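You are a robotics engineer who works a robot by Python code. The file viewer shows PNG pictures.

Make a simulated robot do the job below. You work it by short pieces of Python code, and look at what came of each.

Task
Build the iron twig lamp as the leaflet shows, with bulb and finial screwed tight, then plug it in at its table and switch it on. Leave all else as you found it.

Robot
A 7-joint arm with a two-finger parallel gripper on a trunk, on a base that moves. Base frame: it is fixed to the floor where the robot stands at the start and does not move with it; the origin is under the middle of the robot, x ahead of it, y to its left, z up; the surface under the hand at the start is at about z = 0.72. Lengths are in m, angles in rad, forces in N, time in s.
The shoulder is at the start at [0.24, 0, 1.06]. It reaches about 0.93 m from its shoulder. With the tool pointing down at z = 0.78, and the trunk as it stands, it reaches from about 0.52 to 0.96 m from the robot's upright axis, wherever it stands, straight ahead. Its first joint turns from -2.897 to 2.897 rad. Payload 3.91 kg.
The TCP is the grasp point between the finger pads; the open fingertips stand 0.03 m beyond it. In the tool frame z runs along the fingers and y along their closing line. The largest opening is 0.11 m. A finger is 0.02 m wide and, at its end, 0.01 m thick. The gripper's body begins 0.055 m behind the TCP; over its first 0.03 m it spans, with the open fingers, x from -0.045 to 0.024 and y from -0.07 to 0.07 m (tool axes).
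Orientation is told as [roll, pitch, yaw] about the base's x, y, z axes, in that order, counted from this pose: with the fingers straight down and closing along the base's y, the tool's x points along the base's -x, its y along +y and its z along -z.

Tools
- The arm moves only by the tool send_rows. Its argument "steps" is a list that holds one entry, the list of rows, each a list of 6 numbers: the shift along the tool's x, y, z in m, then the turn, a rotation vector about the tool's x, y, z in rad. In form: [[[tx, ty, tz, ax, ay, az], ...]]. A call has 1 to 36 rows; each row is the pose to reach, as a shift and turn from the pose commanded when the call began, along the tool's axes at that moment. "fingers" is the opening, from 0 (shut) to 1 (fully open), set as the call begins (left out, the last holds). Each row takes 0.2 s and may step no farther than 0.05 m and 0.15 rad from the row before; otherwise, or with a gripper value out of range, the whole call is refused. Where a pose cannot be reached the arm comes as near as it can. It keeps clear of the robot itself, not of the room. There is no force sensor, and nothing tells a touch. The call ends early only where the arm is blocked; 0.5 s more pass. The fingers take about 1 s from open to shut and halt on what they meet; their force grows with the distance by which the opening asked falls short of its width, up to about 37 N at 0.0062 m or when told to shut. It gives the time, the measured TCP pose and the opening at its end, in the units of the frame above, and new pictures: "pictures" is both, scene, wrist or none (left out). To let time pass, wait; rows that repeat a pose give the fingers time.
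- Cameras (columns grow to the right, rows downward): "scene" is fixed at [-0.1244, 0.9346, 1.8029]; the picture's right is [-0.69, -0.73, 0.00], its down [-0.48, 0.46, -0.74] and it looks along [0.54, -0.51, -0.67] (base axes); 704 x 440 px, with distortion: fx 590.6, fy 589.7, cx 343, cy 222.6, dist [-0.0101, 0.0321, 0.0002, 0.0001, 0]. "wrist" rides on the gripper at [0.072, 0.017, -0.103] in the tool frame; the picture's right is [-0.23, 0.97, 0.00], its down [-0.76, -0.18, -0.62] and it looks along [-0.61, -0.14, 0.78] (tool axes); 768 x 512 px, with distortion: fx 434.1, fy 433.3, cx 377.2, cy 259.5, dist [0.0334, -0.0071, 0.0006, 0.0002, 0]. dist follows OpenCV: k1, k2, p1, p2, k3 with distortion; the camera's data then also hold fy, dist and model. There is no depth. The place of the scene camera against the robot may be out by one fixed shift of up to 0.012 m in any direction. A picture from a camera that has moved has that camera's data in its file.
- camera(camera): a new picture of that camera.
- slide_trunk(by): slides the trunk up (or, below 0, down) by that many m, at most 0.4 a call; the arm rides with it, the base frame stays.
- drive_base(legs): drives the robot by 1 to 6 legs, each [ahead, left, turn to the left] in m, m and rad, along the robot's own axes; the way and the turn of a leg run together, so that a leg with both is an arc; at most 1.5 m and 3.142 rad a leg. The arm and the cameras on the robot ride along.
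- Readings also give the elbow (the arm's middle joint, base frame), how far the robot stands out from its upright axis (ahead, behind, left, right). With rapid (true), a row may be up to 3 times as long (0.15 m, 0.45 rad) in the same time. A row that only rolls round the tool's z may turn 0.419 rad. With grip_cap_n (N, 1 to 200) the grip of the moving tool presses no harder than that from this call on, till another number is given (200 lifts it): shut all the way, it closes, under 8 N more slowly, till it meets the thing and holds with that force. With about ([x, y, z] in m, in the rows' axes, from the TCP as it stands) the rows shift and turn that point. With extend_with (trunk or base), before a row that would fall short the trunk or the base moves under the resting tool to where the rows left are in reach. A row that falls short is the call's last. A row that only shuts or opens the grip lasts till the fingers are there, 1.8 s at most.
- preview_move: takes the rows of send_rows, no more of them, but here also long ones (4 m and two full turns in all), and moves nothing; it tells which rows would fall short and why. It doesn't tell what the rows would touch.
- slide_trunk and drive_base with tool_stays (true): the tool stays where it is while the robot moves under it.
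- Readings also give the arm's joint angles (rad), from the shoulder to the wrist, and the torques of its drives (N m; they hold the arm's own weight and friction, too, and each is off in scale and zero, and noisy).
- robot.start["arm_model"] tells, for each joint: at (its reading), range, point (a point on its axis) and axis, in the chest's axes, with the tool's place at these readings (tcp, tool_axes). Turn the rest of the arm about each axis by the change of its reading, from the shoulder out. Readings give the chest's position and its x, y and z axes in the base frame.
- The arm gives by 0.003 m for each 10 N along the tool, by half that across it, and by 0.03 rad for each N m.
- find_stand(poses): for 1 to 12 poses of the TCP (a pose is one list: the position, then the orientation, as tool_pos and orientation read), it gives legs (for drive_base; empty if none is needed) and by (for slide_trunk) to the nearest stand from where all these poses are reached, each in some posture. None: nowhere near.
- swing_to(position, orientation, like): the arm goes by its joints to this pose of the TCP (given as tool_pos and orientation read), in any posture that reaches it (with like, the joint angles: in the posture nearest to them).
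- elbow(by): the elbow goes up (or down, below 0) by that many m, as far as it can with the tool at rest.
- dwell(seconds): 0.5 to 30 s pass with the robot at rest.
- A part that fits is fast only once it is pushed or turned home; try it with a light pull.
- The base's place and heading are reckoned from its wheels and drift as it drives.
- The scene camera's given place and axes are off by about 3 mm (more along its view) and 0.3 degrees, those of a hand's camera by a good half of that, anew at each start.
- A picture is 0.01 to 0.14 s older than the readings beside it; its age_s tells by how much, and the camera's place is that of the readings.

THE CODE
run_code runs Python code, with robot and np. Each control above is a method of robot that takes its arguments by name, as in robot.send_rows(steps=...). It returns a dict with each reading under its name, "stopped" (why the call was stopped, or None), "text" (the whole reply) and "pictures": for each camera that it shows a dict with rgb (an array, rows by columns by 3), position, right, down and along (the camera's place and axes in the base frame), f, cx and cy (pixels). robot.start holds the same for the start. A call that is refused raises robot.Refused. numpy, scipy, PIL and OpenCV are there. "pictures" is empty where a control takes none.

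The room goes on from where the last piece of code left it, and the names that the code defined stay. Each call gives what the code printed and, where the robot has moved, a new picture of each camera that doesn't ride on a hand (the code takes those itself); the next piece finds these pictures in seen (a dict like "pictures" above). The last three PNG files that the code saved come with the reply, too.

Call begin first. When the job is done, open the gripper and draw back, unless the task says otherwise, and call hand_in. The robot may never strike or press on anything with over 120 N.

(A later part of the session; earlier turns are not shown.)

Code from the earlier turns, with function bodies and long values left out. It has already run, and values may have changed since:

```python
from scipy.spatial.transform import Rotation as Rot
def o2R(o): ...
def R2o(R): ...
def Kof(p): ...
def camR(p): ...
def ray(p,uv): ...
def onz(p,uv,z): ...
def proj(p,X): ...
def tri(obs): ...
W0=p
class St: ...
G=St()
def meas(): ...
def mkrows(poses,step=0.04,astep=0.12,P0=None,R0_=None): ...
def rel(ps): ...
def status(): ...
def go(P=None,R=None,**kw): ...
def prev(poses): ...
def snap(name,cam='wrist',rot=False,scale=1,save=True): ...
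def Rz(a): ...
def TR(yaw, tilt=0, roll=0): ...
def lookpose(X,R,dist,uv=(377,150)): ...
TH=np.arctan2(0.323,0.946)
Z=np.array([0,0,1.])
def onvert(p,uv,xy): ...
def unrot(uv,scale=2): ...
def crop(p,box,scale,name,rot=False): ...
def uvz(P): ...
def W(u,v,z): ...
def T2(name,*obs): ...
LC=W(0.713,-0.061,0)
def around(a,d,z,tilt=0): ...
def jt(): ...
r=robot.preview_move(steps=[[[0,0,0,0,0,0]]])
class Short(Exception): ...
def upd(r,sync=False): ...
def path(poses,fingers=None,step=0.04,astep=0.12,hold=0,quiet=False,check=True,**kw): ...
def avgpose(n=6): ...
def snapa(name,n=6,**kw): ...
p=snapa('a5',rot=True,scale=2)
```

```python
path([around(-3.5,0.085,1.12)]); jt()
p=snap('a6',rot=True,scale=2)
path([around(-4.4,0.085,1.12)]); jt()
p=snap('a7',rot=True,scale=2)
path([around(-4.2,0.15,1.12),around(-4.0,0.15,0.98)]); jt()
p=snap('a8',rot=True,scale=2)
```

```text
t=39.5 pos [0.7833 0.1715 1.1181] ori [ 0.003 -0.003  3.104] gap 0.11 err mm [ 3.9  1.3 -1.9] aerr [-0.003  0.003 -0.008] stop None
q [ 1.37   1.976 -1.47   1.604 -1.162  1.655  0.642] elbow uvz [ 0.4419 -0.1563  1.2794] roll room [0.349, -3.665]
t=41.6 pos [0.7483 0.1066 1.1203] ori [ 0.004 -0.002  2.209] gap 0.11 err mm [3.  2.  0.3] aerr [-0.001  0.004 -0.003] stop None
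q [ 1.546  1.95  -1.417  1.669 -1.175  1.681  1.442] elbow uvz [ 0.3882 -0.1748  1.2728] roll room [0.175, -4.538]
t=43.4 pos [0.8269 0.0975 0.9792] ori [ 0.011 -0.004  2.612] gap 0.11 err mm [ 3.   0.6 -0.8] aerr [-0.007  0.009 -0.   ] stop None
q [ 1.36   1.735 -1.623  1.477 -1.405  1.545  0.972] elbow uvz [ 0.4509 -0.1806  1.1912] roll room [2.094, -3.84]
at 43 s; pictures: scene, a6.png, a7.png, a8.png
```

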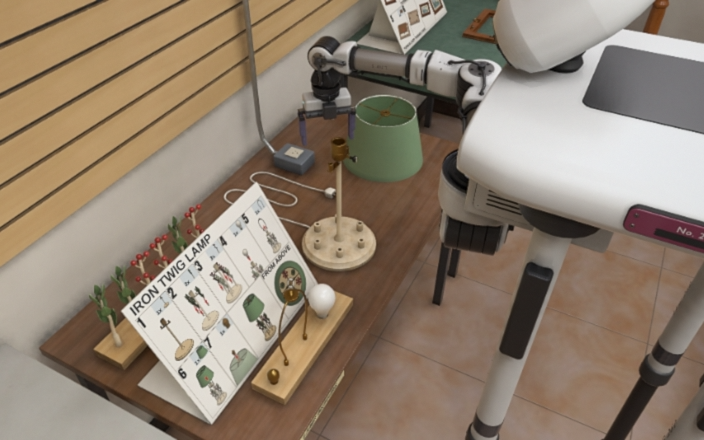

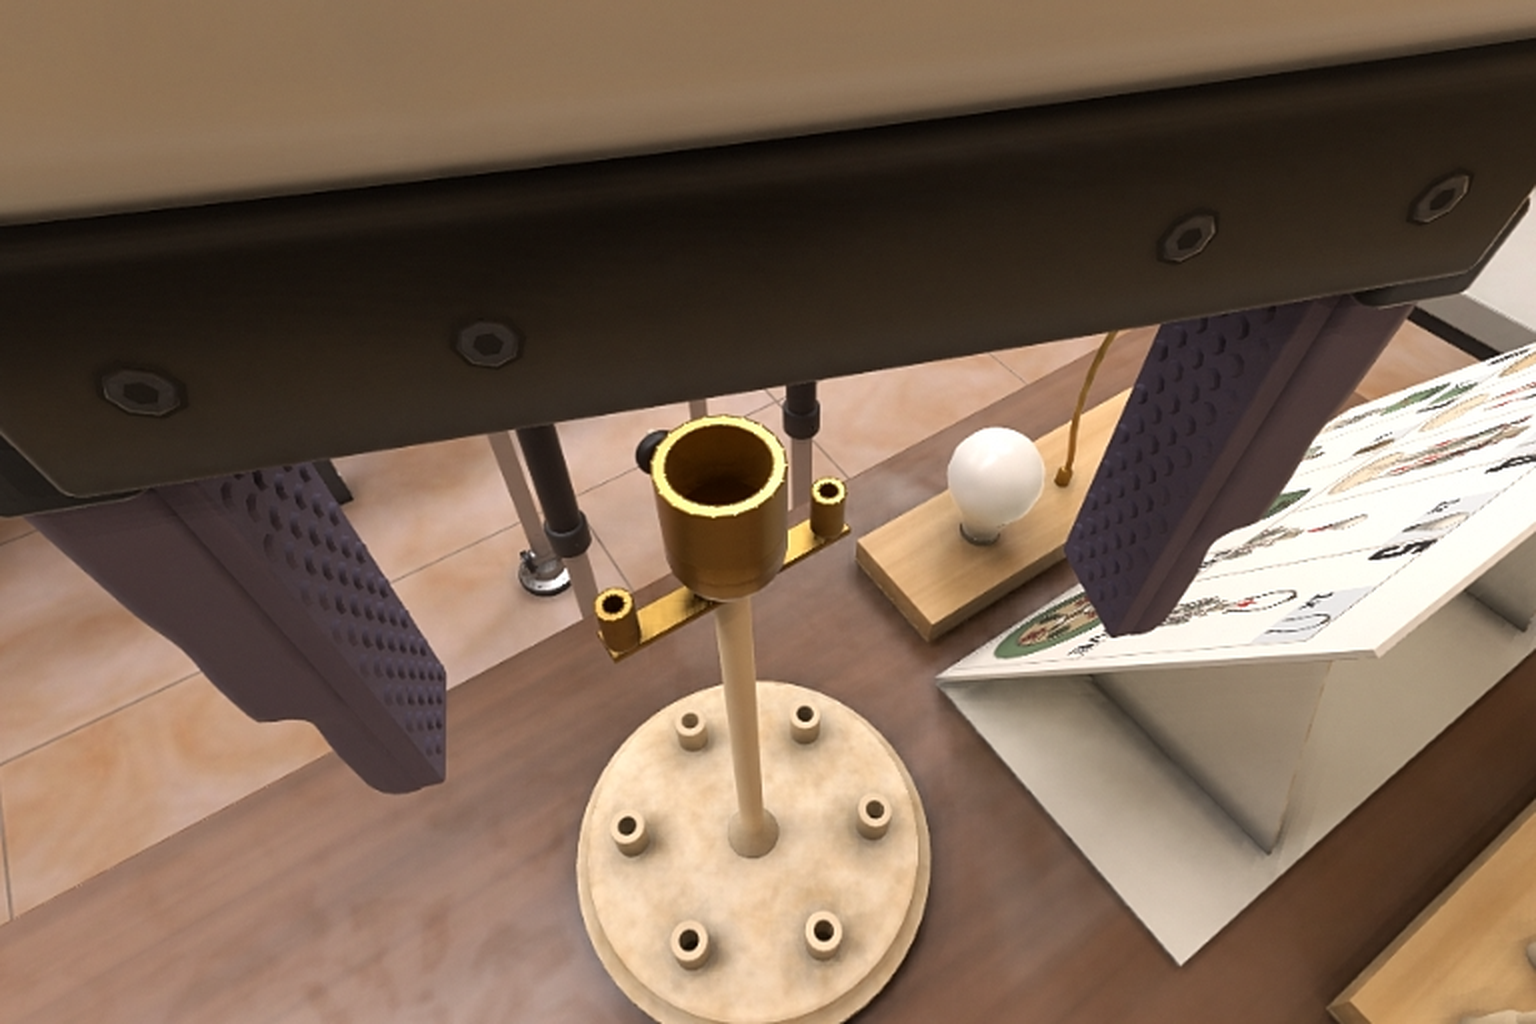

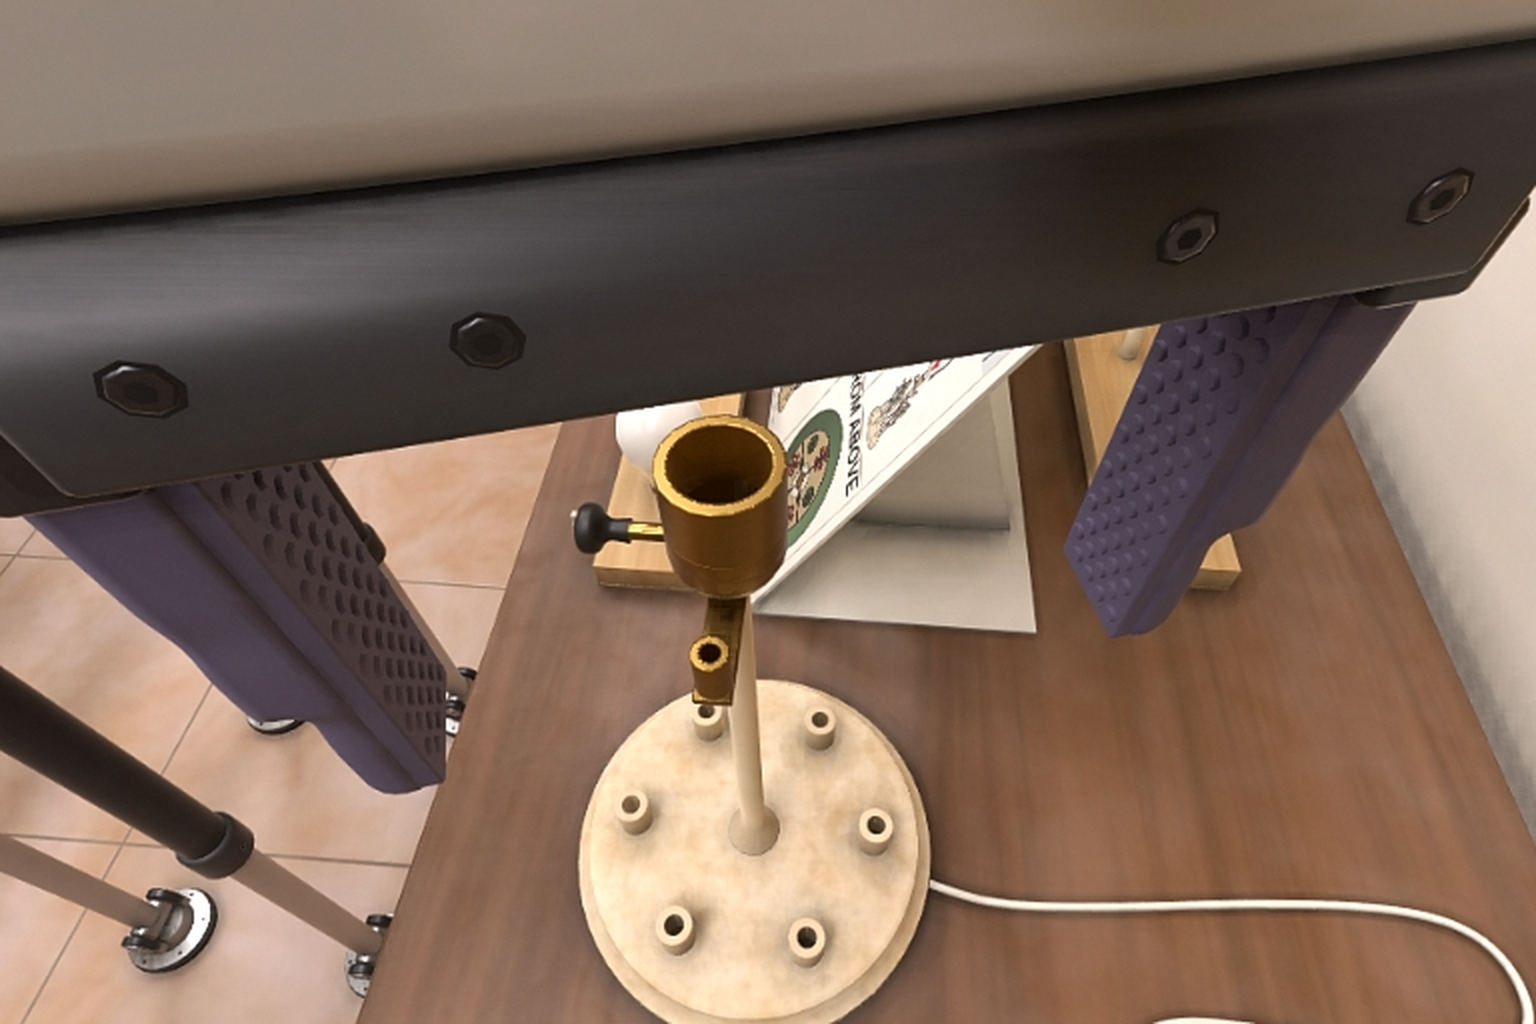

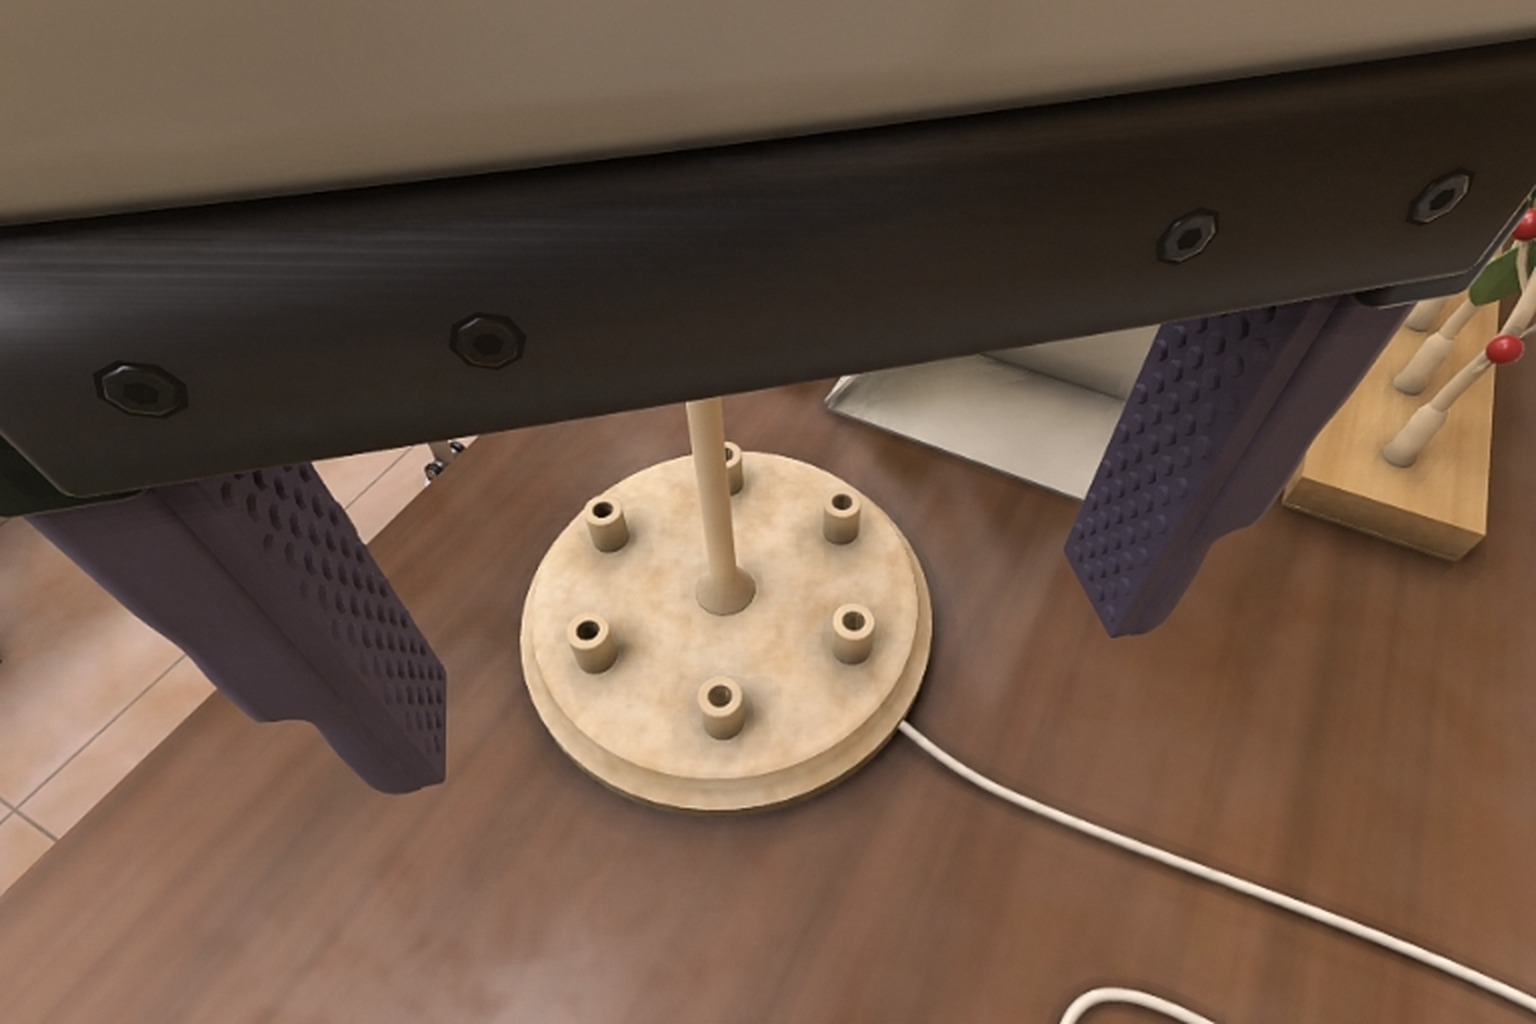

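```python
from scipy.optimize import least_squares
OBS=dict(
a0=dict(F=(766,922),FR=(852,836),BR=(824,728),BL=(637,769),FL=(651,883),cL=(603,571),cR=(820,530),so=(705,484)),
a1=dict(F=(740,711),FR=(858,610),BR=(820,492),BL=(572,537),FL=(584,664)),
a2=dict(F=(704,724),FR=(850,652),BR=(848,523),BL=(597,519),FL=(572,646)),
a3=dict(F=(827,812),FR=(825,701),B=(630,694),BL=(613,807),FL=(715,874),cL=(618,537)),
a4=dict(F=(848,767),FR=(766,688),BR=(655,713),B=(611,826),BL=(693,920),FL=(820,885),cL=(726,610),so=(690,433)),
a5=dict(F=(779,692),FR=(667,711),BR=(619,820),B=(694,921),BL=(823,888),FL=(858,772),cL=(828,544),cR=(600,484),so=(702,434)),
a6=dict(F=(690,721),FR=(627,826),BR=(689,940),B=(823,930),BL=(875,809),FL=(805,715),cL=(829,490),cR=(613,604),so=(719,465)),
a7=dict(F=(631,804),FR=(674,925),BR=(806,937),B=(876,825),BL=(820,721),FL=(706,712),cR=(709,653),so=(720,464)),
a8=dict(F=(602,509),FR=(588,630),BR=(719,695),B=(854,621),BL=(842,502)))
# nominal mount from the data
ts=[];rs=[]
for k in OBS:
    p=G.pics[k];P,R=p['tool']; ts.append(R.T@(p['position']-P)); rs.append(Rot.from_matrix(R.T@camR(p)))
print(np.array(ts)); 
CT0=np.mean(ts,0); CR0=Rot.concatenate(rs).mean().as_matrix()
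print([np.round(Rot.from_matrix(CR0.T@r.as_matrix()).as_rotvec(),4) for r in rs])
KW=Kof(W0);DW=np.array(W0['dist'],float)
def projc(c):
    c=np.atleast_2d(c);x=c[:,0]/c[:,2];y=c[:,1]/c[:,2];r2=x*x+y*y;k1,k2,p1,p2,_=DW;s=1+k1*r2+k2*r2*r2
    return np.c_[KW[0,0]*(x*s+2*p1*x*y+p2*(r2+2*x*x))+KW[0,2],KW[1,1]*(y*s+p1*(r2+2*y*y)+2*p2*x*y)+KW[1,2]]
def toolof(p):
    R=camR(p)@CR0.T; return np.array(p['position'])-R@CT0,R
def BA(obs,fitmount=True,mount=None,sp=0.0005,sr=0.002,spx=0.4,fixed={}):
    views=list(obs); names=sorted({n for v in obs.values() for n in v if n not in fixed})
    X0=[]
    for n in names:
        o=[(G.pics[v],obs[v][n]) for v in views if n in obs[v]]; X0.append(tri(o)[0])
    m0=np.zeros(6) if mount is None else mount
    x0=np.r_[m0,np.zeros(6*len(views)),np.ravel(X0)]
    def f(x,det=False):
        m=x[:6] if fitmount else m0; d=x[6:6+6*len(views)].reshape(-1,6); X=dict(zip(names,x[6+6*len(views):].reshape(-1,3))); X.update(fixed)
        out=[(x[:3]-m0[:3])/0.002,(x[3:6]-m0[3:])/0.003,(d[:,:3]/sp).ravel(),(d[:,3:]/sr).ravel()];res={}
        for i,v in enumerate(views):
            P,R=toolof(G.pics[v]); P=P+d[i,:3]; R=Rot.from_rotvec(d[i,3:]).as_matrix()@R
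            C=P+R@(CT0+m[:3]); Rc=R@Rot.from_rotvec(m[3:]).as_matrix()@CR0
            ns=list(obs[v]); e=projc((np.array([X[n] for n in ns])-C)@Rc)-np.array([obs[v][n] for n in ns]); res[v]=e; out.append(e.ravel()/spx)
        return (m,dict(zip(views,d)),X,res) if det else np.concatenate(out)
    s=least_squares(f,x0,x_scale=0.001)
    cov=np.linalg.inv(s.jac.T@s.jac); G.basd=np.sqrt(np.diag(cov))
    return f(s.x,True)
OB={v:{n:unrot(uv) for n,uv in o.items()} for v,o in OBS.items()}
m,d,X,res=BA(OB)
print('mount',m,G.basd[:6])
for v in d: print(v,d[v],np.abs(res[v]).max().round(2))
for n in X: print(n,uvz(X[n]))
```

```text
[[ 0.0719  0.0156 -0.1043]
 [ 0.0701  0.0158 -0.1044]
 [ 0.0694  0.0163 -0.1035]
 [ 0.0689  0.0172 -0.1043]
 [ 0.0713  0.0181 -0.1054]
 [ 0.0732  0.018  -0.104 ]
 [ 0.0742  0.0174 -0.1028]
 [ 0.0746  0.0161 -0.1036]
 [ 0.0743  0.0189 -0.1046]]
[array([-0.001 , -0.0008, -0.    ]), array([ 0.0007,  0.0012, -0.0008]), array([0.0019, 0.0001, 0.002 ]), array([ 0.0003, -0.0006, -0.001 ]), array([-0.0025,  0.0016,  0.0021]), array([ 0.0019, -0.0006, -0.0002]), array([-0.0003,  0.0003, -0.0013]), array([-0.0013, -0.0009,  0.0004]), array([ 0.0003, -0.0002, -0.001 ])]
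mount [-0.0014  0.0002 -0.0001 -0.0017 -0.0035  0.0007] [0.0011 0.0006 0.002  0.0009 0.0019 0.0028]
a0 [ 0.0002 -0.      0.0001  0.0003 -0.0018 -0.0003] 0.36
a1 [-0.0001 -0.0002 -0.0002 -0.0002  0.0004 -0.0008] 0.47
a2 [ 0.0002 -0.0006  0.0001 -0.0015 -0.0007 -0.0017] 0.37
a3 [-0.0002  0.0006 -0.0003  0.0012  0.001   0.0014] 0.72
a4 [ 0.0003  0.0005 -0.0004  0.0003  0.      0.0008] 0.94
a5 [-0.     -0.0006  0.001  -0.0006 -0.0005 -0.0006] 1.43
a6 [-0.0003 -0.0001  0.0003 -0.0014  0.0006  0.0003] 0.49
a7 [ 0.0004 -0.0003 -0.0004 -0.0012  0.0012  0.0002] 0.47
a8 [-0.0005  0.0006 -0.0001  0.0023  0.0005  0.0004] 0.66
B [ 0.7839 -0.0614  0.7699]
BL [ 0.752  -0.0061  0.7702]
BR [ 0.7511 -0.1165  0.77  ]
F [ 0.6562 -0.0601  0.7695]
FL [ 0.6888 -0.0055  0.7697]
FR [ 0.6875 -0.1156  0.7694]
cL [ 0.7204 -0.0228  1.0091]
cR [ 0.7197 -0.0989  1.009 ]
so [ 0.7201 -0.0606  1.045 ]
at 43 s; pictures: none, as the robot has not moved
```

```python
for k,p in G.pics.items():
    P,R=p['tool']; Pc,Rc=toolof(p); print(k,np.round((Pc-P)*1000,1),np.round(Rot.from_matrix(Rc@R.T).as_rotvec()*1000,1),p['age_s'])
for i in range(3):
    r=robot.camera(camera='wrist');p=r['pictures']['wrist'];print(p['position'],p['along'],r.keys())
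for i in range(3):
    r=upd(robot.send_rows(steps=[[[0,0,0,0,0,0]]],pictures='wrist'));p=r['pictures']['wrist'];print(p['position'],p['along'],r['tool_pos'],r['orientation'],r['joint angles'],r['chest position'])
```

```text
w1 [ 1.9 -0.9  0.9] [-0.3 -1.6 -0.6] 0.024
w2 [ 2.4 -0.9 -1.5] [-1.9 -3.3 -0.5] 0.016
w3 [ 0.7 -1.1 -1.5] [-0.6 -1.   0.5] 0.016
w4 [ 1.5  0.5 -1.5] [0.4 1.9 0.5] 0.034
w5 [ 2.1 -0.2  0.1] [ 1.2 -2.7  0.4] 0.043
w6 [ 1.6 -0.8 -0.4] [-0.8 -0.9  0.3] 0.042
a0 [ 0.7 -1.4  0.2] [-0.5 -1.1 -0.5] 0.04
a1 [ 2.1 -0.4  0.2] [0.4 0.8 1.4] 0.039
a2 [ 2.4  0.7 -0.7] [ 0.6  2.3 -1.5] 0.022
a3 [ 2.7 -1.4  0.2] [-0.7  1.   0.4] 0.018
a4 [ 1.4 -0.5  1.5] [-2.3 -2.7 -0.6] 0.016
a5 [ 1.6  0.5 -0.2] [ 1.6 -1.1 -0.2] 0.014
a6 [ 2.2 -0.5 -1.3] [0.6 0.2 1.2] 0.013
a7 [ 2.4 -1.4 -0.4] [ 1.4  0.1 -0.9] 0.028
a8 [ 1.1 -2.8  0.5] [ 0.4 -0.8  0.7] 0.044
[0.8824 0.0444 1.0837] [-0.4584  0.4224 -0.7819] dict_keys(['stopped', 'text', 'taken', 'pictures'])
[0.8824 0.0444 1.0837] [-0.4584  0.4224 -0.7819] dict_keys(['stopped', 'text', 'taken', 'pictures'])
[0.8824 0.0444 1.0837] [-0.4584  0.4224 -0.7819] dict_keys(['stopped', 'text', 'taken', 'pictures'])
[0.8823 0.0443 1.0835] [-0.4576  0.4228 -0.7821] [0.8269, 0.0974, 0.979] [0.011, -0.004, 2.61] [1.36, 1.733, -1.623, 1.478, -1.407, 1.545, 0.974] [0.1784, 0.227, 1.1356]
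[0.8823 0.0443 1.0835] [-0.4578  0.4229 -0.782 ] [0.8269, 0.0975, 0.979] [0.011, -0.004, 2.61] [1.36, 1.733, -1.623, 1.478, -1.407, 1.545, 0.974] [0.1784, 0.227, 1.1356]
[0.8823 0.0443 1.0835] [-0.4578  0.4229 -0.782 ] [0.8269, 0.0975, 0.979] [0.011, -0.004, 2.61] [1.36, 1.733, -1.623, 1.478, -1.405, 1.545, 0.974] [0.1785, 0.227, 1.1356]
at 44 s; pictures: scene
```

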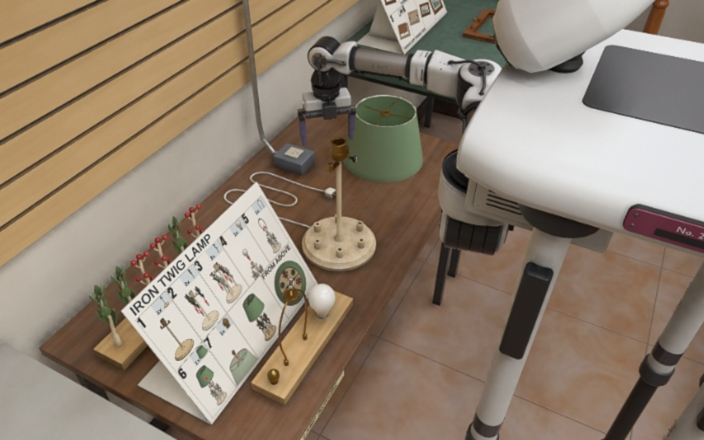

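```python
MOUNT=m.copy(); LAMP={k:v.copy() for k,v in X.items()}
path([around(-4.0,0.15,1.15),(W(0.80,0.0,1.15),TR(TH-3.0))]); jt()
upd(robot.drive_base(legs=[[0.04,0.04,0]]),True); print(G.r['text'])
x,y,h=G.r['robot x, y, heading']; print(uvz(np.array([x,y,0])))
for hd in (-np.pi/2,-1.5*np.pi):
    R=TR(TH+hd,0.28)
    prev([(W(0.9,0.2,1.1),TR(TH+(hd-3)/2,0.1)),(W(0.982,0.456,1.05),R),(W(0.982,0.456,0.89),R)])
```

```text
t=47.8 pos [0.7605 0.2587 1.1496] ori [ 0.005 -0.004 -2.671] gap 0.11 err mm [ 3.4  0.2 -0.4] aerr [-0.006  0.001 -0.   ] stop None
q [ 1.236  1.901 -1.3    1.681 -1.208  1.794  0.391] elbow uvz [ 0.487  -0.1495  1.2648] roll room [1.396, -3.316]
time: 49.1
tool_pos: [0.7861, 0.3098, 1.1487]
orientation: [0.005, -0.006, -2.672]
finger_gap: 0.11
joint angles: [1.236, 1.901, -1.3, 1.681, -1.208, 1.794, 0.393]
joint torques: [0.29, 18.42, 10.74, -3.49, 0.05, 0.04, 0.02]
elbow: [0.536, 0.0671, 1.2608]
trunk travel left (down, up): [-0.653, 0.029]
robot x, y, heading: [0.0707, 0.234, 0.336]
stands out: [0.802, 0.34, 0.34, 0.379]
chest position: [0.2044, 0.2788, 1.1381]
chest axes: [[0.9449, 0.3272, -0.0005], [-0.3272, 0.9449, -0.0004], [0.0004, 0.0006, 1.0]]
[0.1425 0.1986 0.    ]
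every row is in reach
every row is in reach
at 49 s; pictures: scene
```

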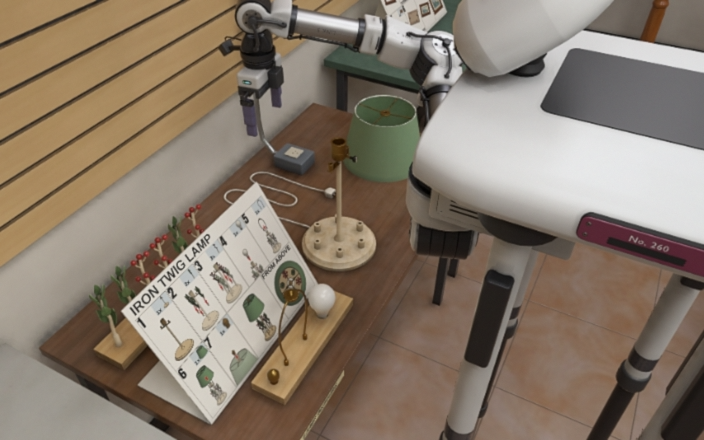

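```python
d2r=np.pi/180
def HR(hd,tilt=0): return TR(TH+hd*d2r,tilt*d2r)
path([(W(0.92,0.08,1.12),HR(-230)),(W(0.95,0.10,1.10),HR(-280)),(W(0.95,0.10,0.985),HR(-280,8))]); jt()
snap('b0',rot=True,scale=2)
path([(W(1.0,0.15,1.0),HR(-240,0)),(W(1.03,0.19,0.99),HR(-215,0))]); jt()
snap('b1',rot=True,scale=2)
path([(W(1.02,0.33,1.0),HR(-180,0)),(W(1.02,0.45,1.0),HR(-135,0))]); jt()
snap('b2',rot=True,scale=2)
```

```text
t=53.5 pos [0.8663 0.4013 0.9863] ori [-0.002 -0.135  1.727] gap 0.11 err mm [-0.4 -0.3  1.3] aerr [-0.004 -0.003  0.001] stop None
q [ 0.97   1.784 -1.67   1.494 -1.244  1.403  2.238] elbow uvz [ 0.6089 -0.0726  1.2088] roll room [0.873, -5.236]
t=55.8 pos [0.913 0.512 0.99 ] ori [ 0.    -0.006  2.864] gap 0.11 err mm [-0.4 -0.6  0. ] aerr [0.002 0.006 0.004] stop None
q [ 0.569  1.744 -1.684  1.107 -1.36   1.55   1.138] elbow uvz [0.7052 0.0363 1.1949] roll room [1.92, -4.014]
t=58.9 pos [0.8202 0.7557 1.0005] ori [ 0.001  0.003 -2.031] gap 0.11 err mm [0.3 0.3 0.5] aerr [ 0.002 -0.002 -0.004] stop None
q [ 0.042  1.714 -1.649  0.829 -1.414  1.606  0.005] elbow uvz [0.7373 0.2187 1.1851] roll room [2.967, -2.967]
at 59 s; pictures: scene, b0.png, b1.png, b2.png
```

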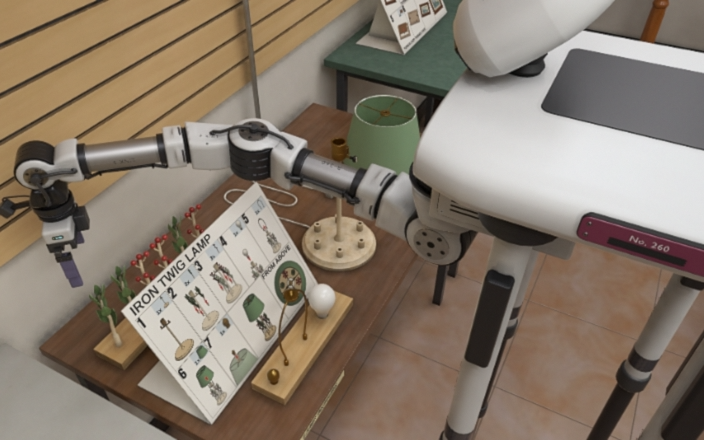

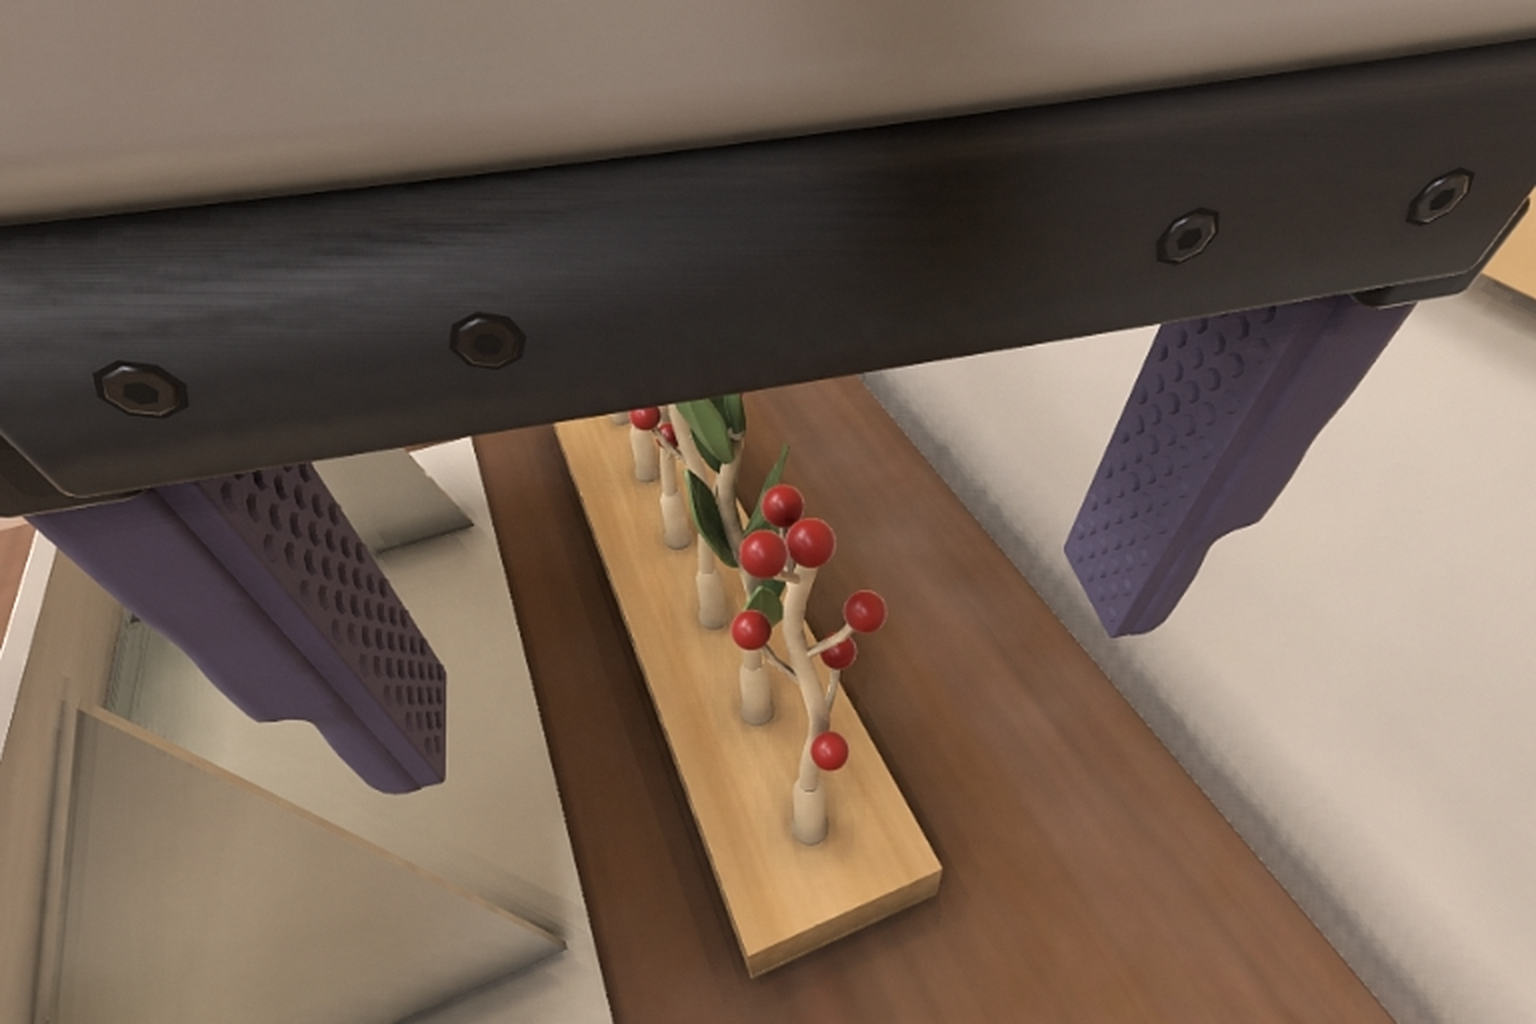

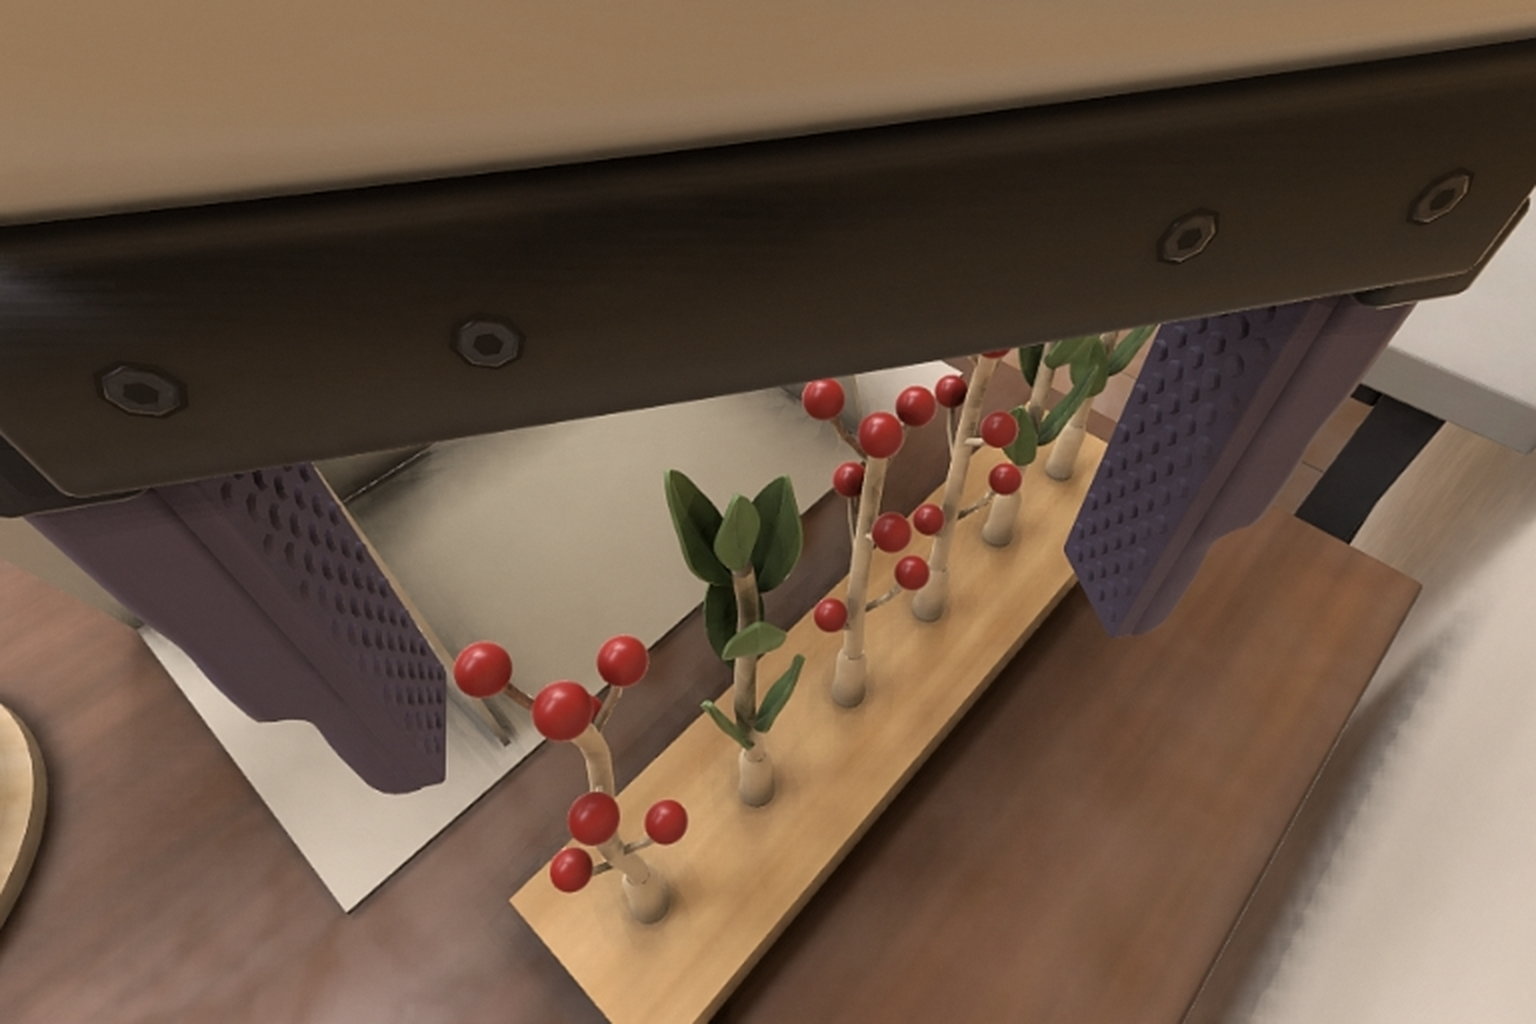

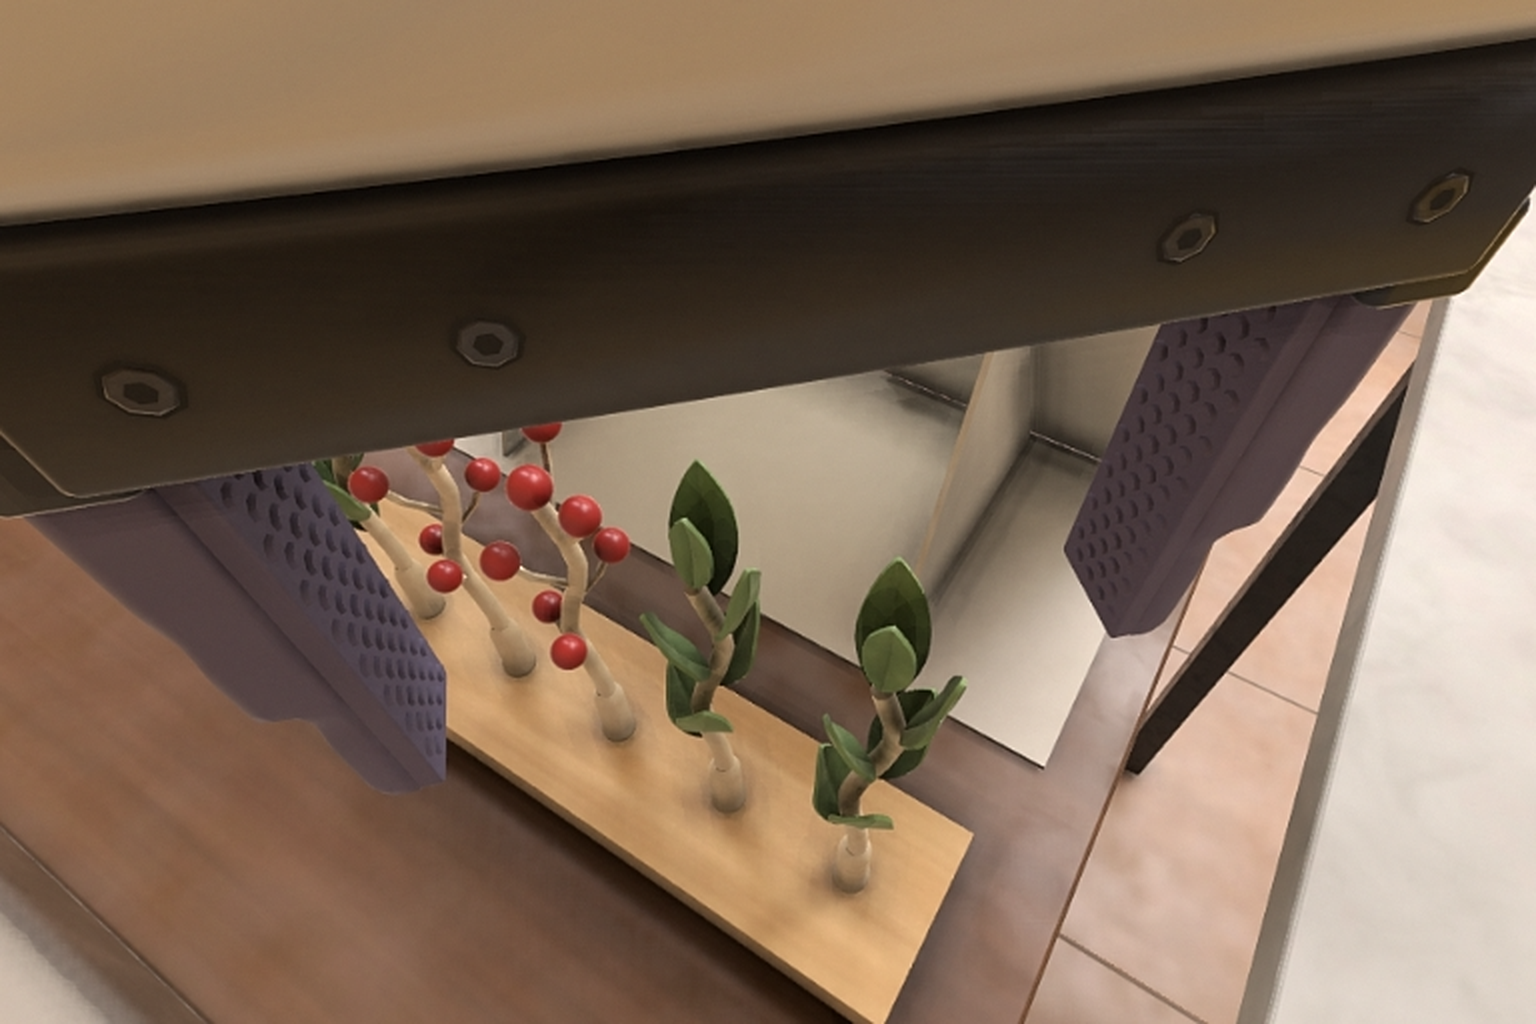

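```python
path([(W(0.99,0.46,1.03),HR(-90,0)),(W(0.96,0.44,1.02),HR(-70,0))]); jt()
snap('b3',rot=True,scale=2)
path([(W(0.95,0.36,1.0),HR(-42,0))]); jt()
snap('b4',rot=True,scale=2)
path([(W(0.95,0.26,1.0),HR(-30,0))]); jt()
snap('b5',rot=True,scale=2)
```

```text
t=61.4 pos [0.7659 0.726  1.0219] ori [ 0.     0.001 -0.892] gap 0.11 err mm [-0.4 -0.6  1.9] aerr [0.001 0.001 0.001] stop None
q [ 0.223  1.742 -1.571  1.22  -1.408  1.628 -0.918] elbow uvz [0.7381 0.155  1.1985] roll room [4.014, -2.094]
t=62.7 pos [0.782  0.6477 0.9997] ori [ 0.008 -0.002 -0.403] gap 0.11 err mm [-0.7  0.  -0.3] aerr [ 0.007 -0.005  0.001] stop None
q [ 0.443  1.707 -1.553  1.422 -1.442  1.6   -1.422] elbow uvz [0.7212 0.0791 1.1863] roll room [4.538, -1.571]
t=63.7 pos [0.8145 0.5533 1.0004] ori [ 0.006  0.    -0.189] gap 0.11 err mm [-0.5  0.3  0.4] aerr [ 0.006 -0.001  0.006] stop None
q [ 0.66   1.698 -1.536  1.511 -1.445  1.607 -1.763] elbow uvz [0.6899 0.0062 1.1851] roll room [4.887, -1.222]
at 64 s; pictures: scene, b3.png, b4.png, b5.png
```

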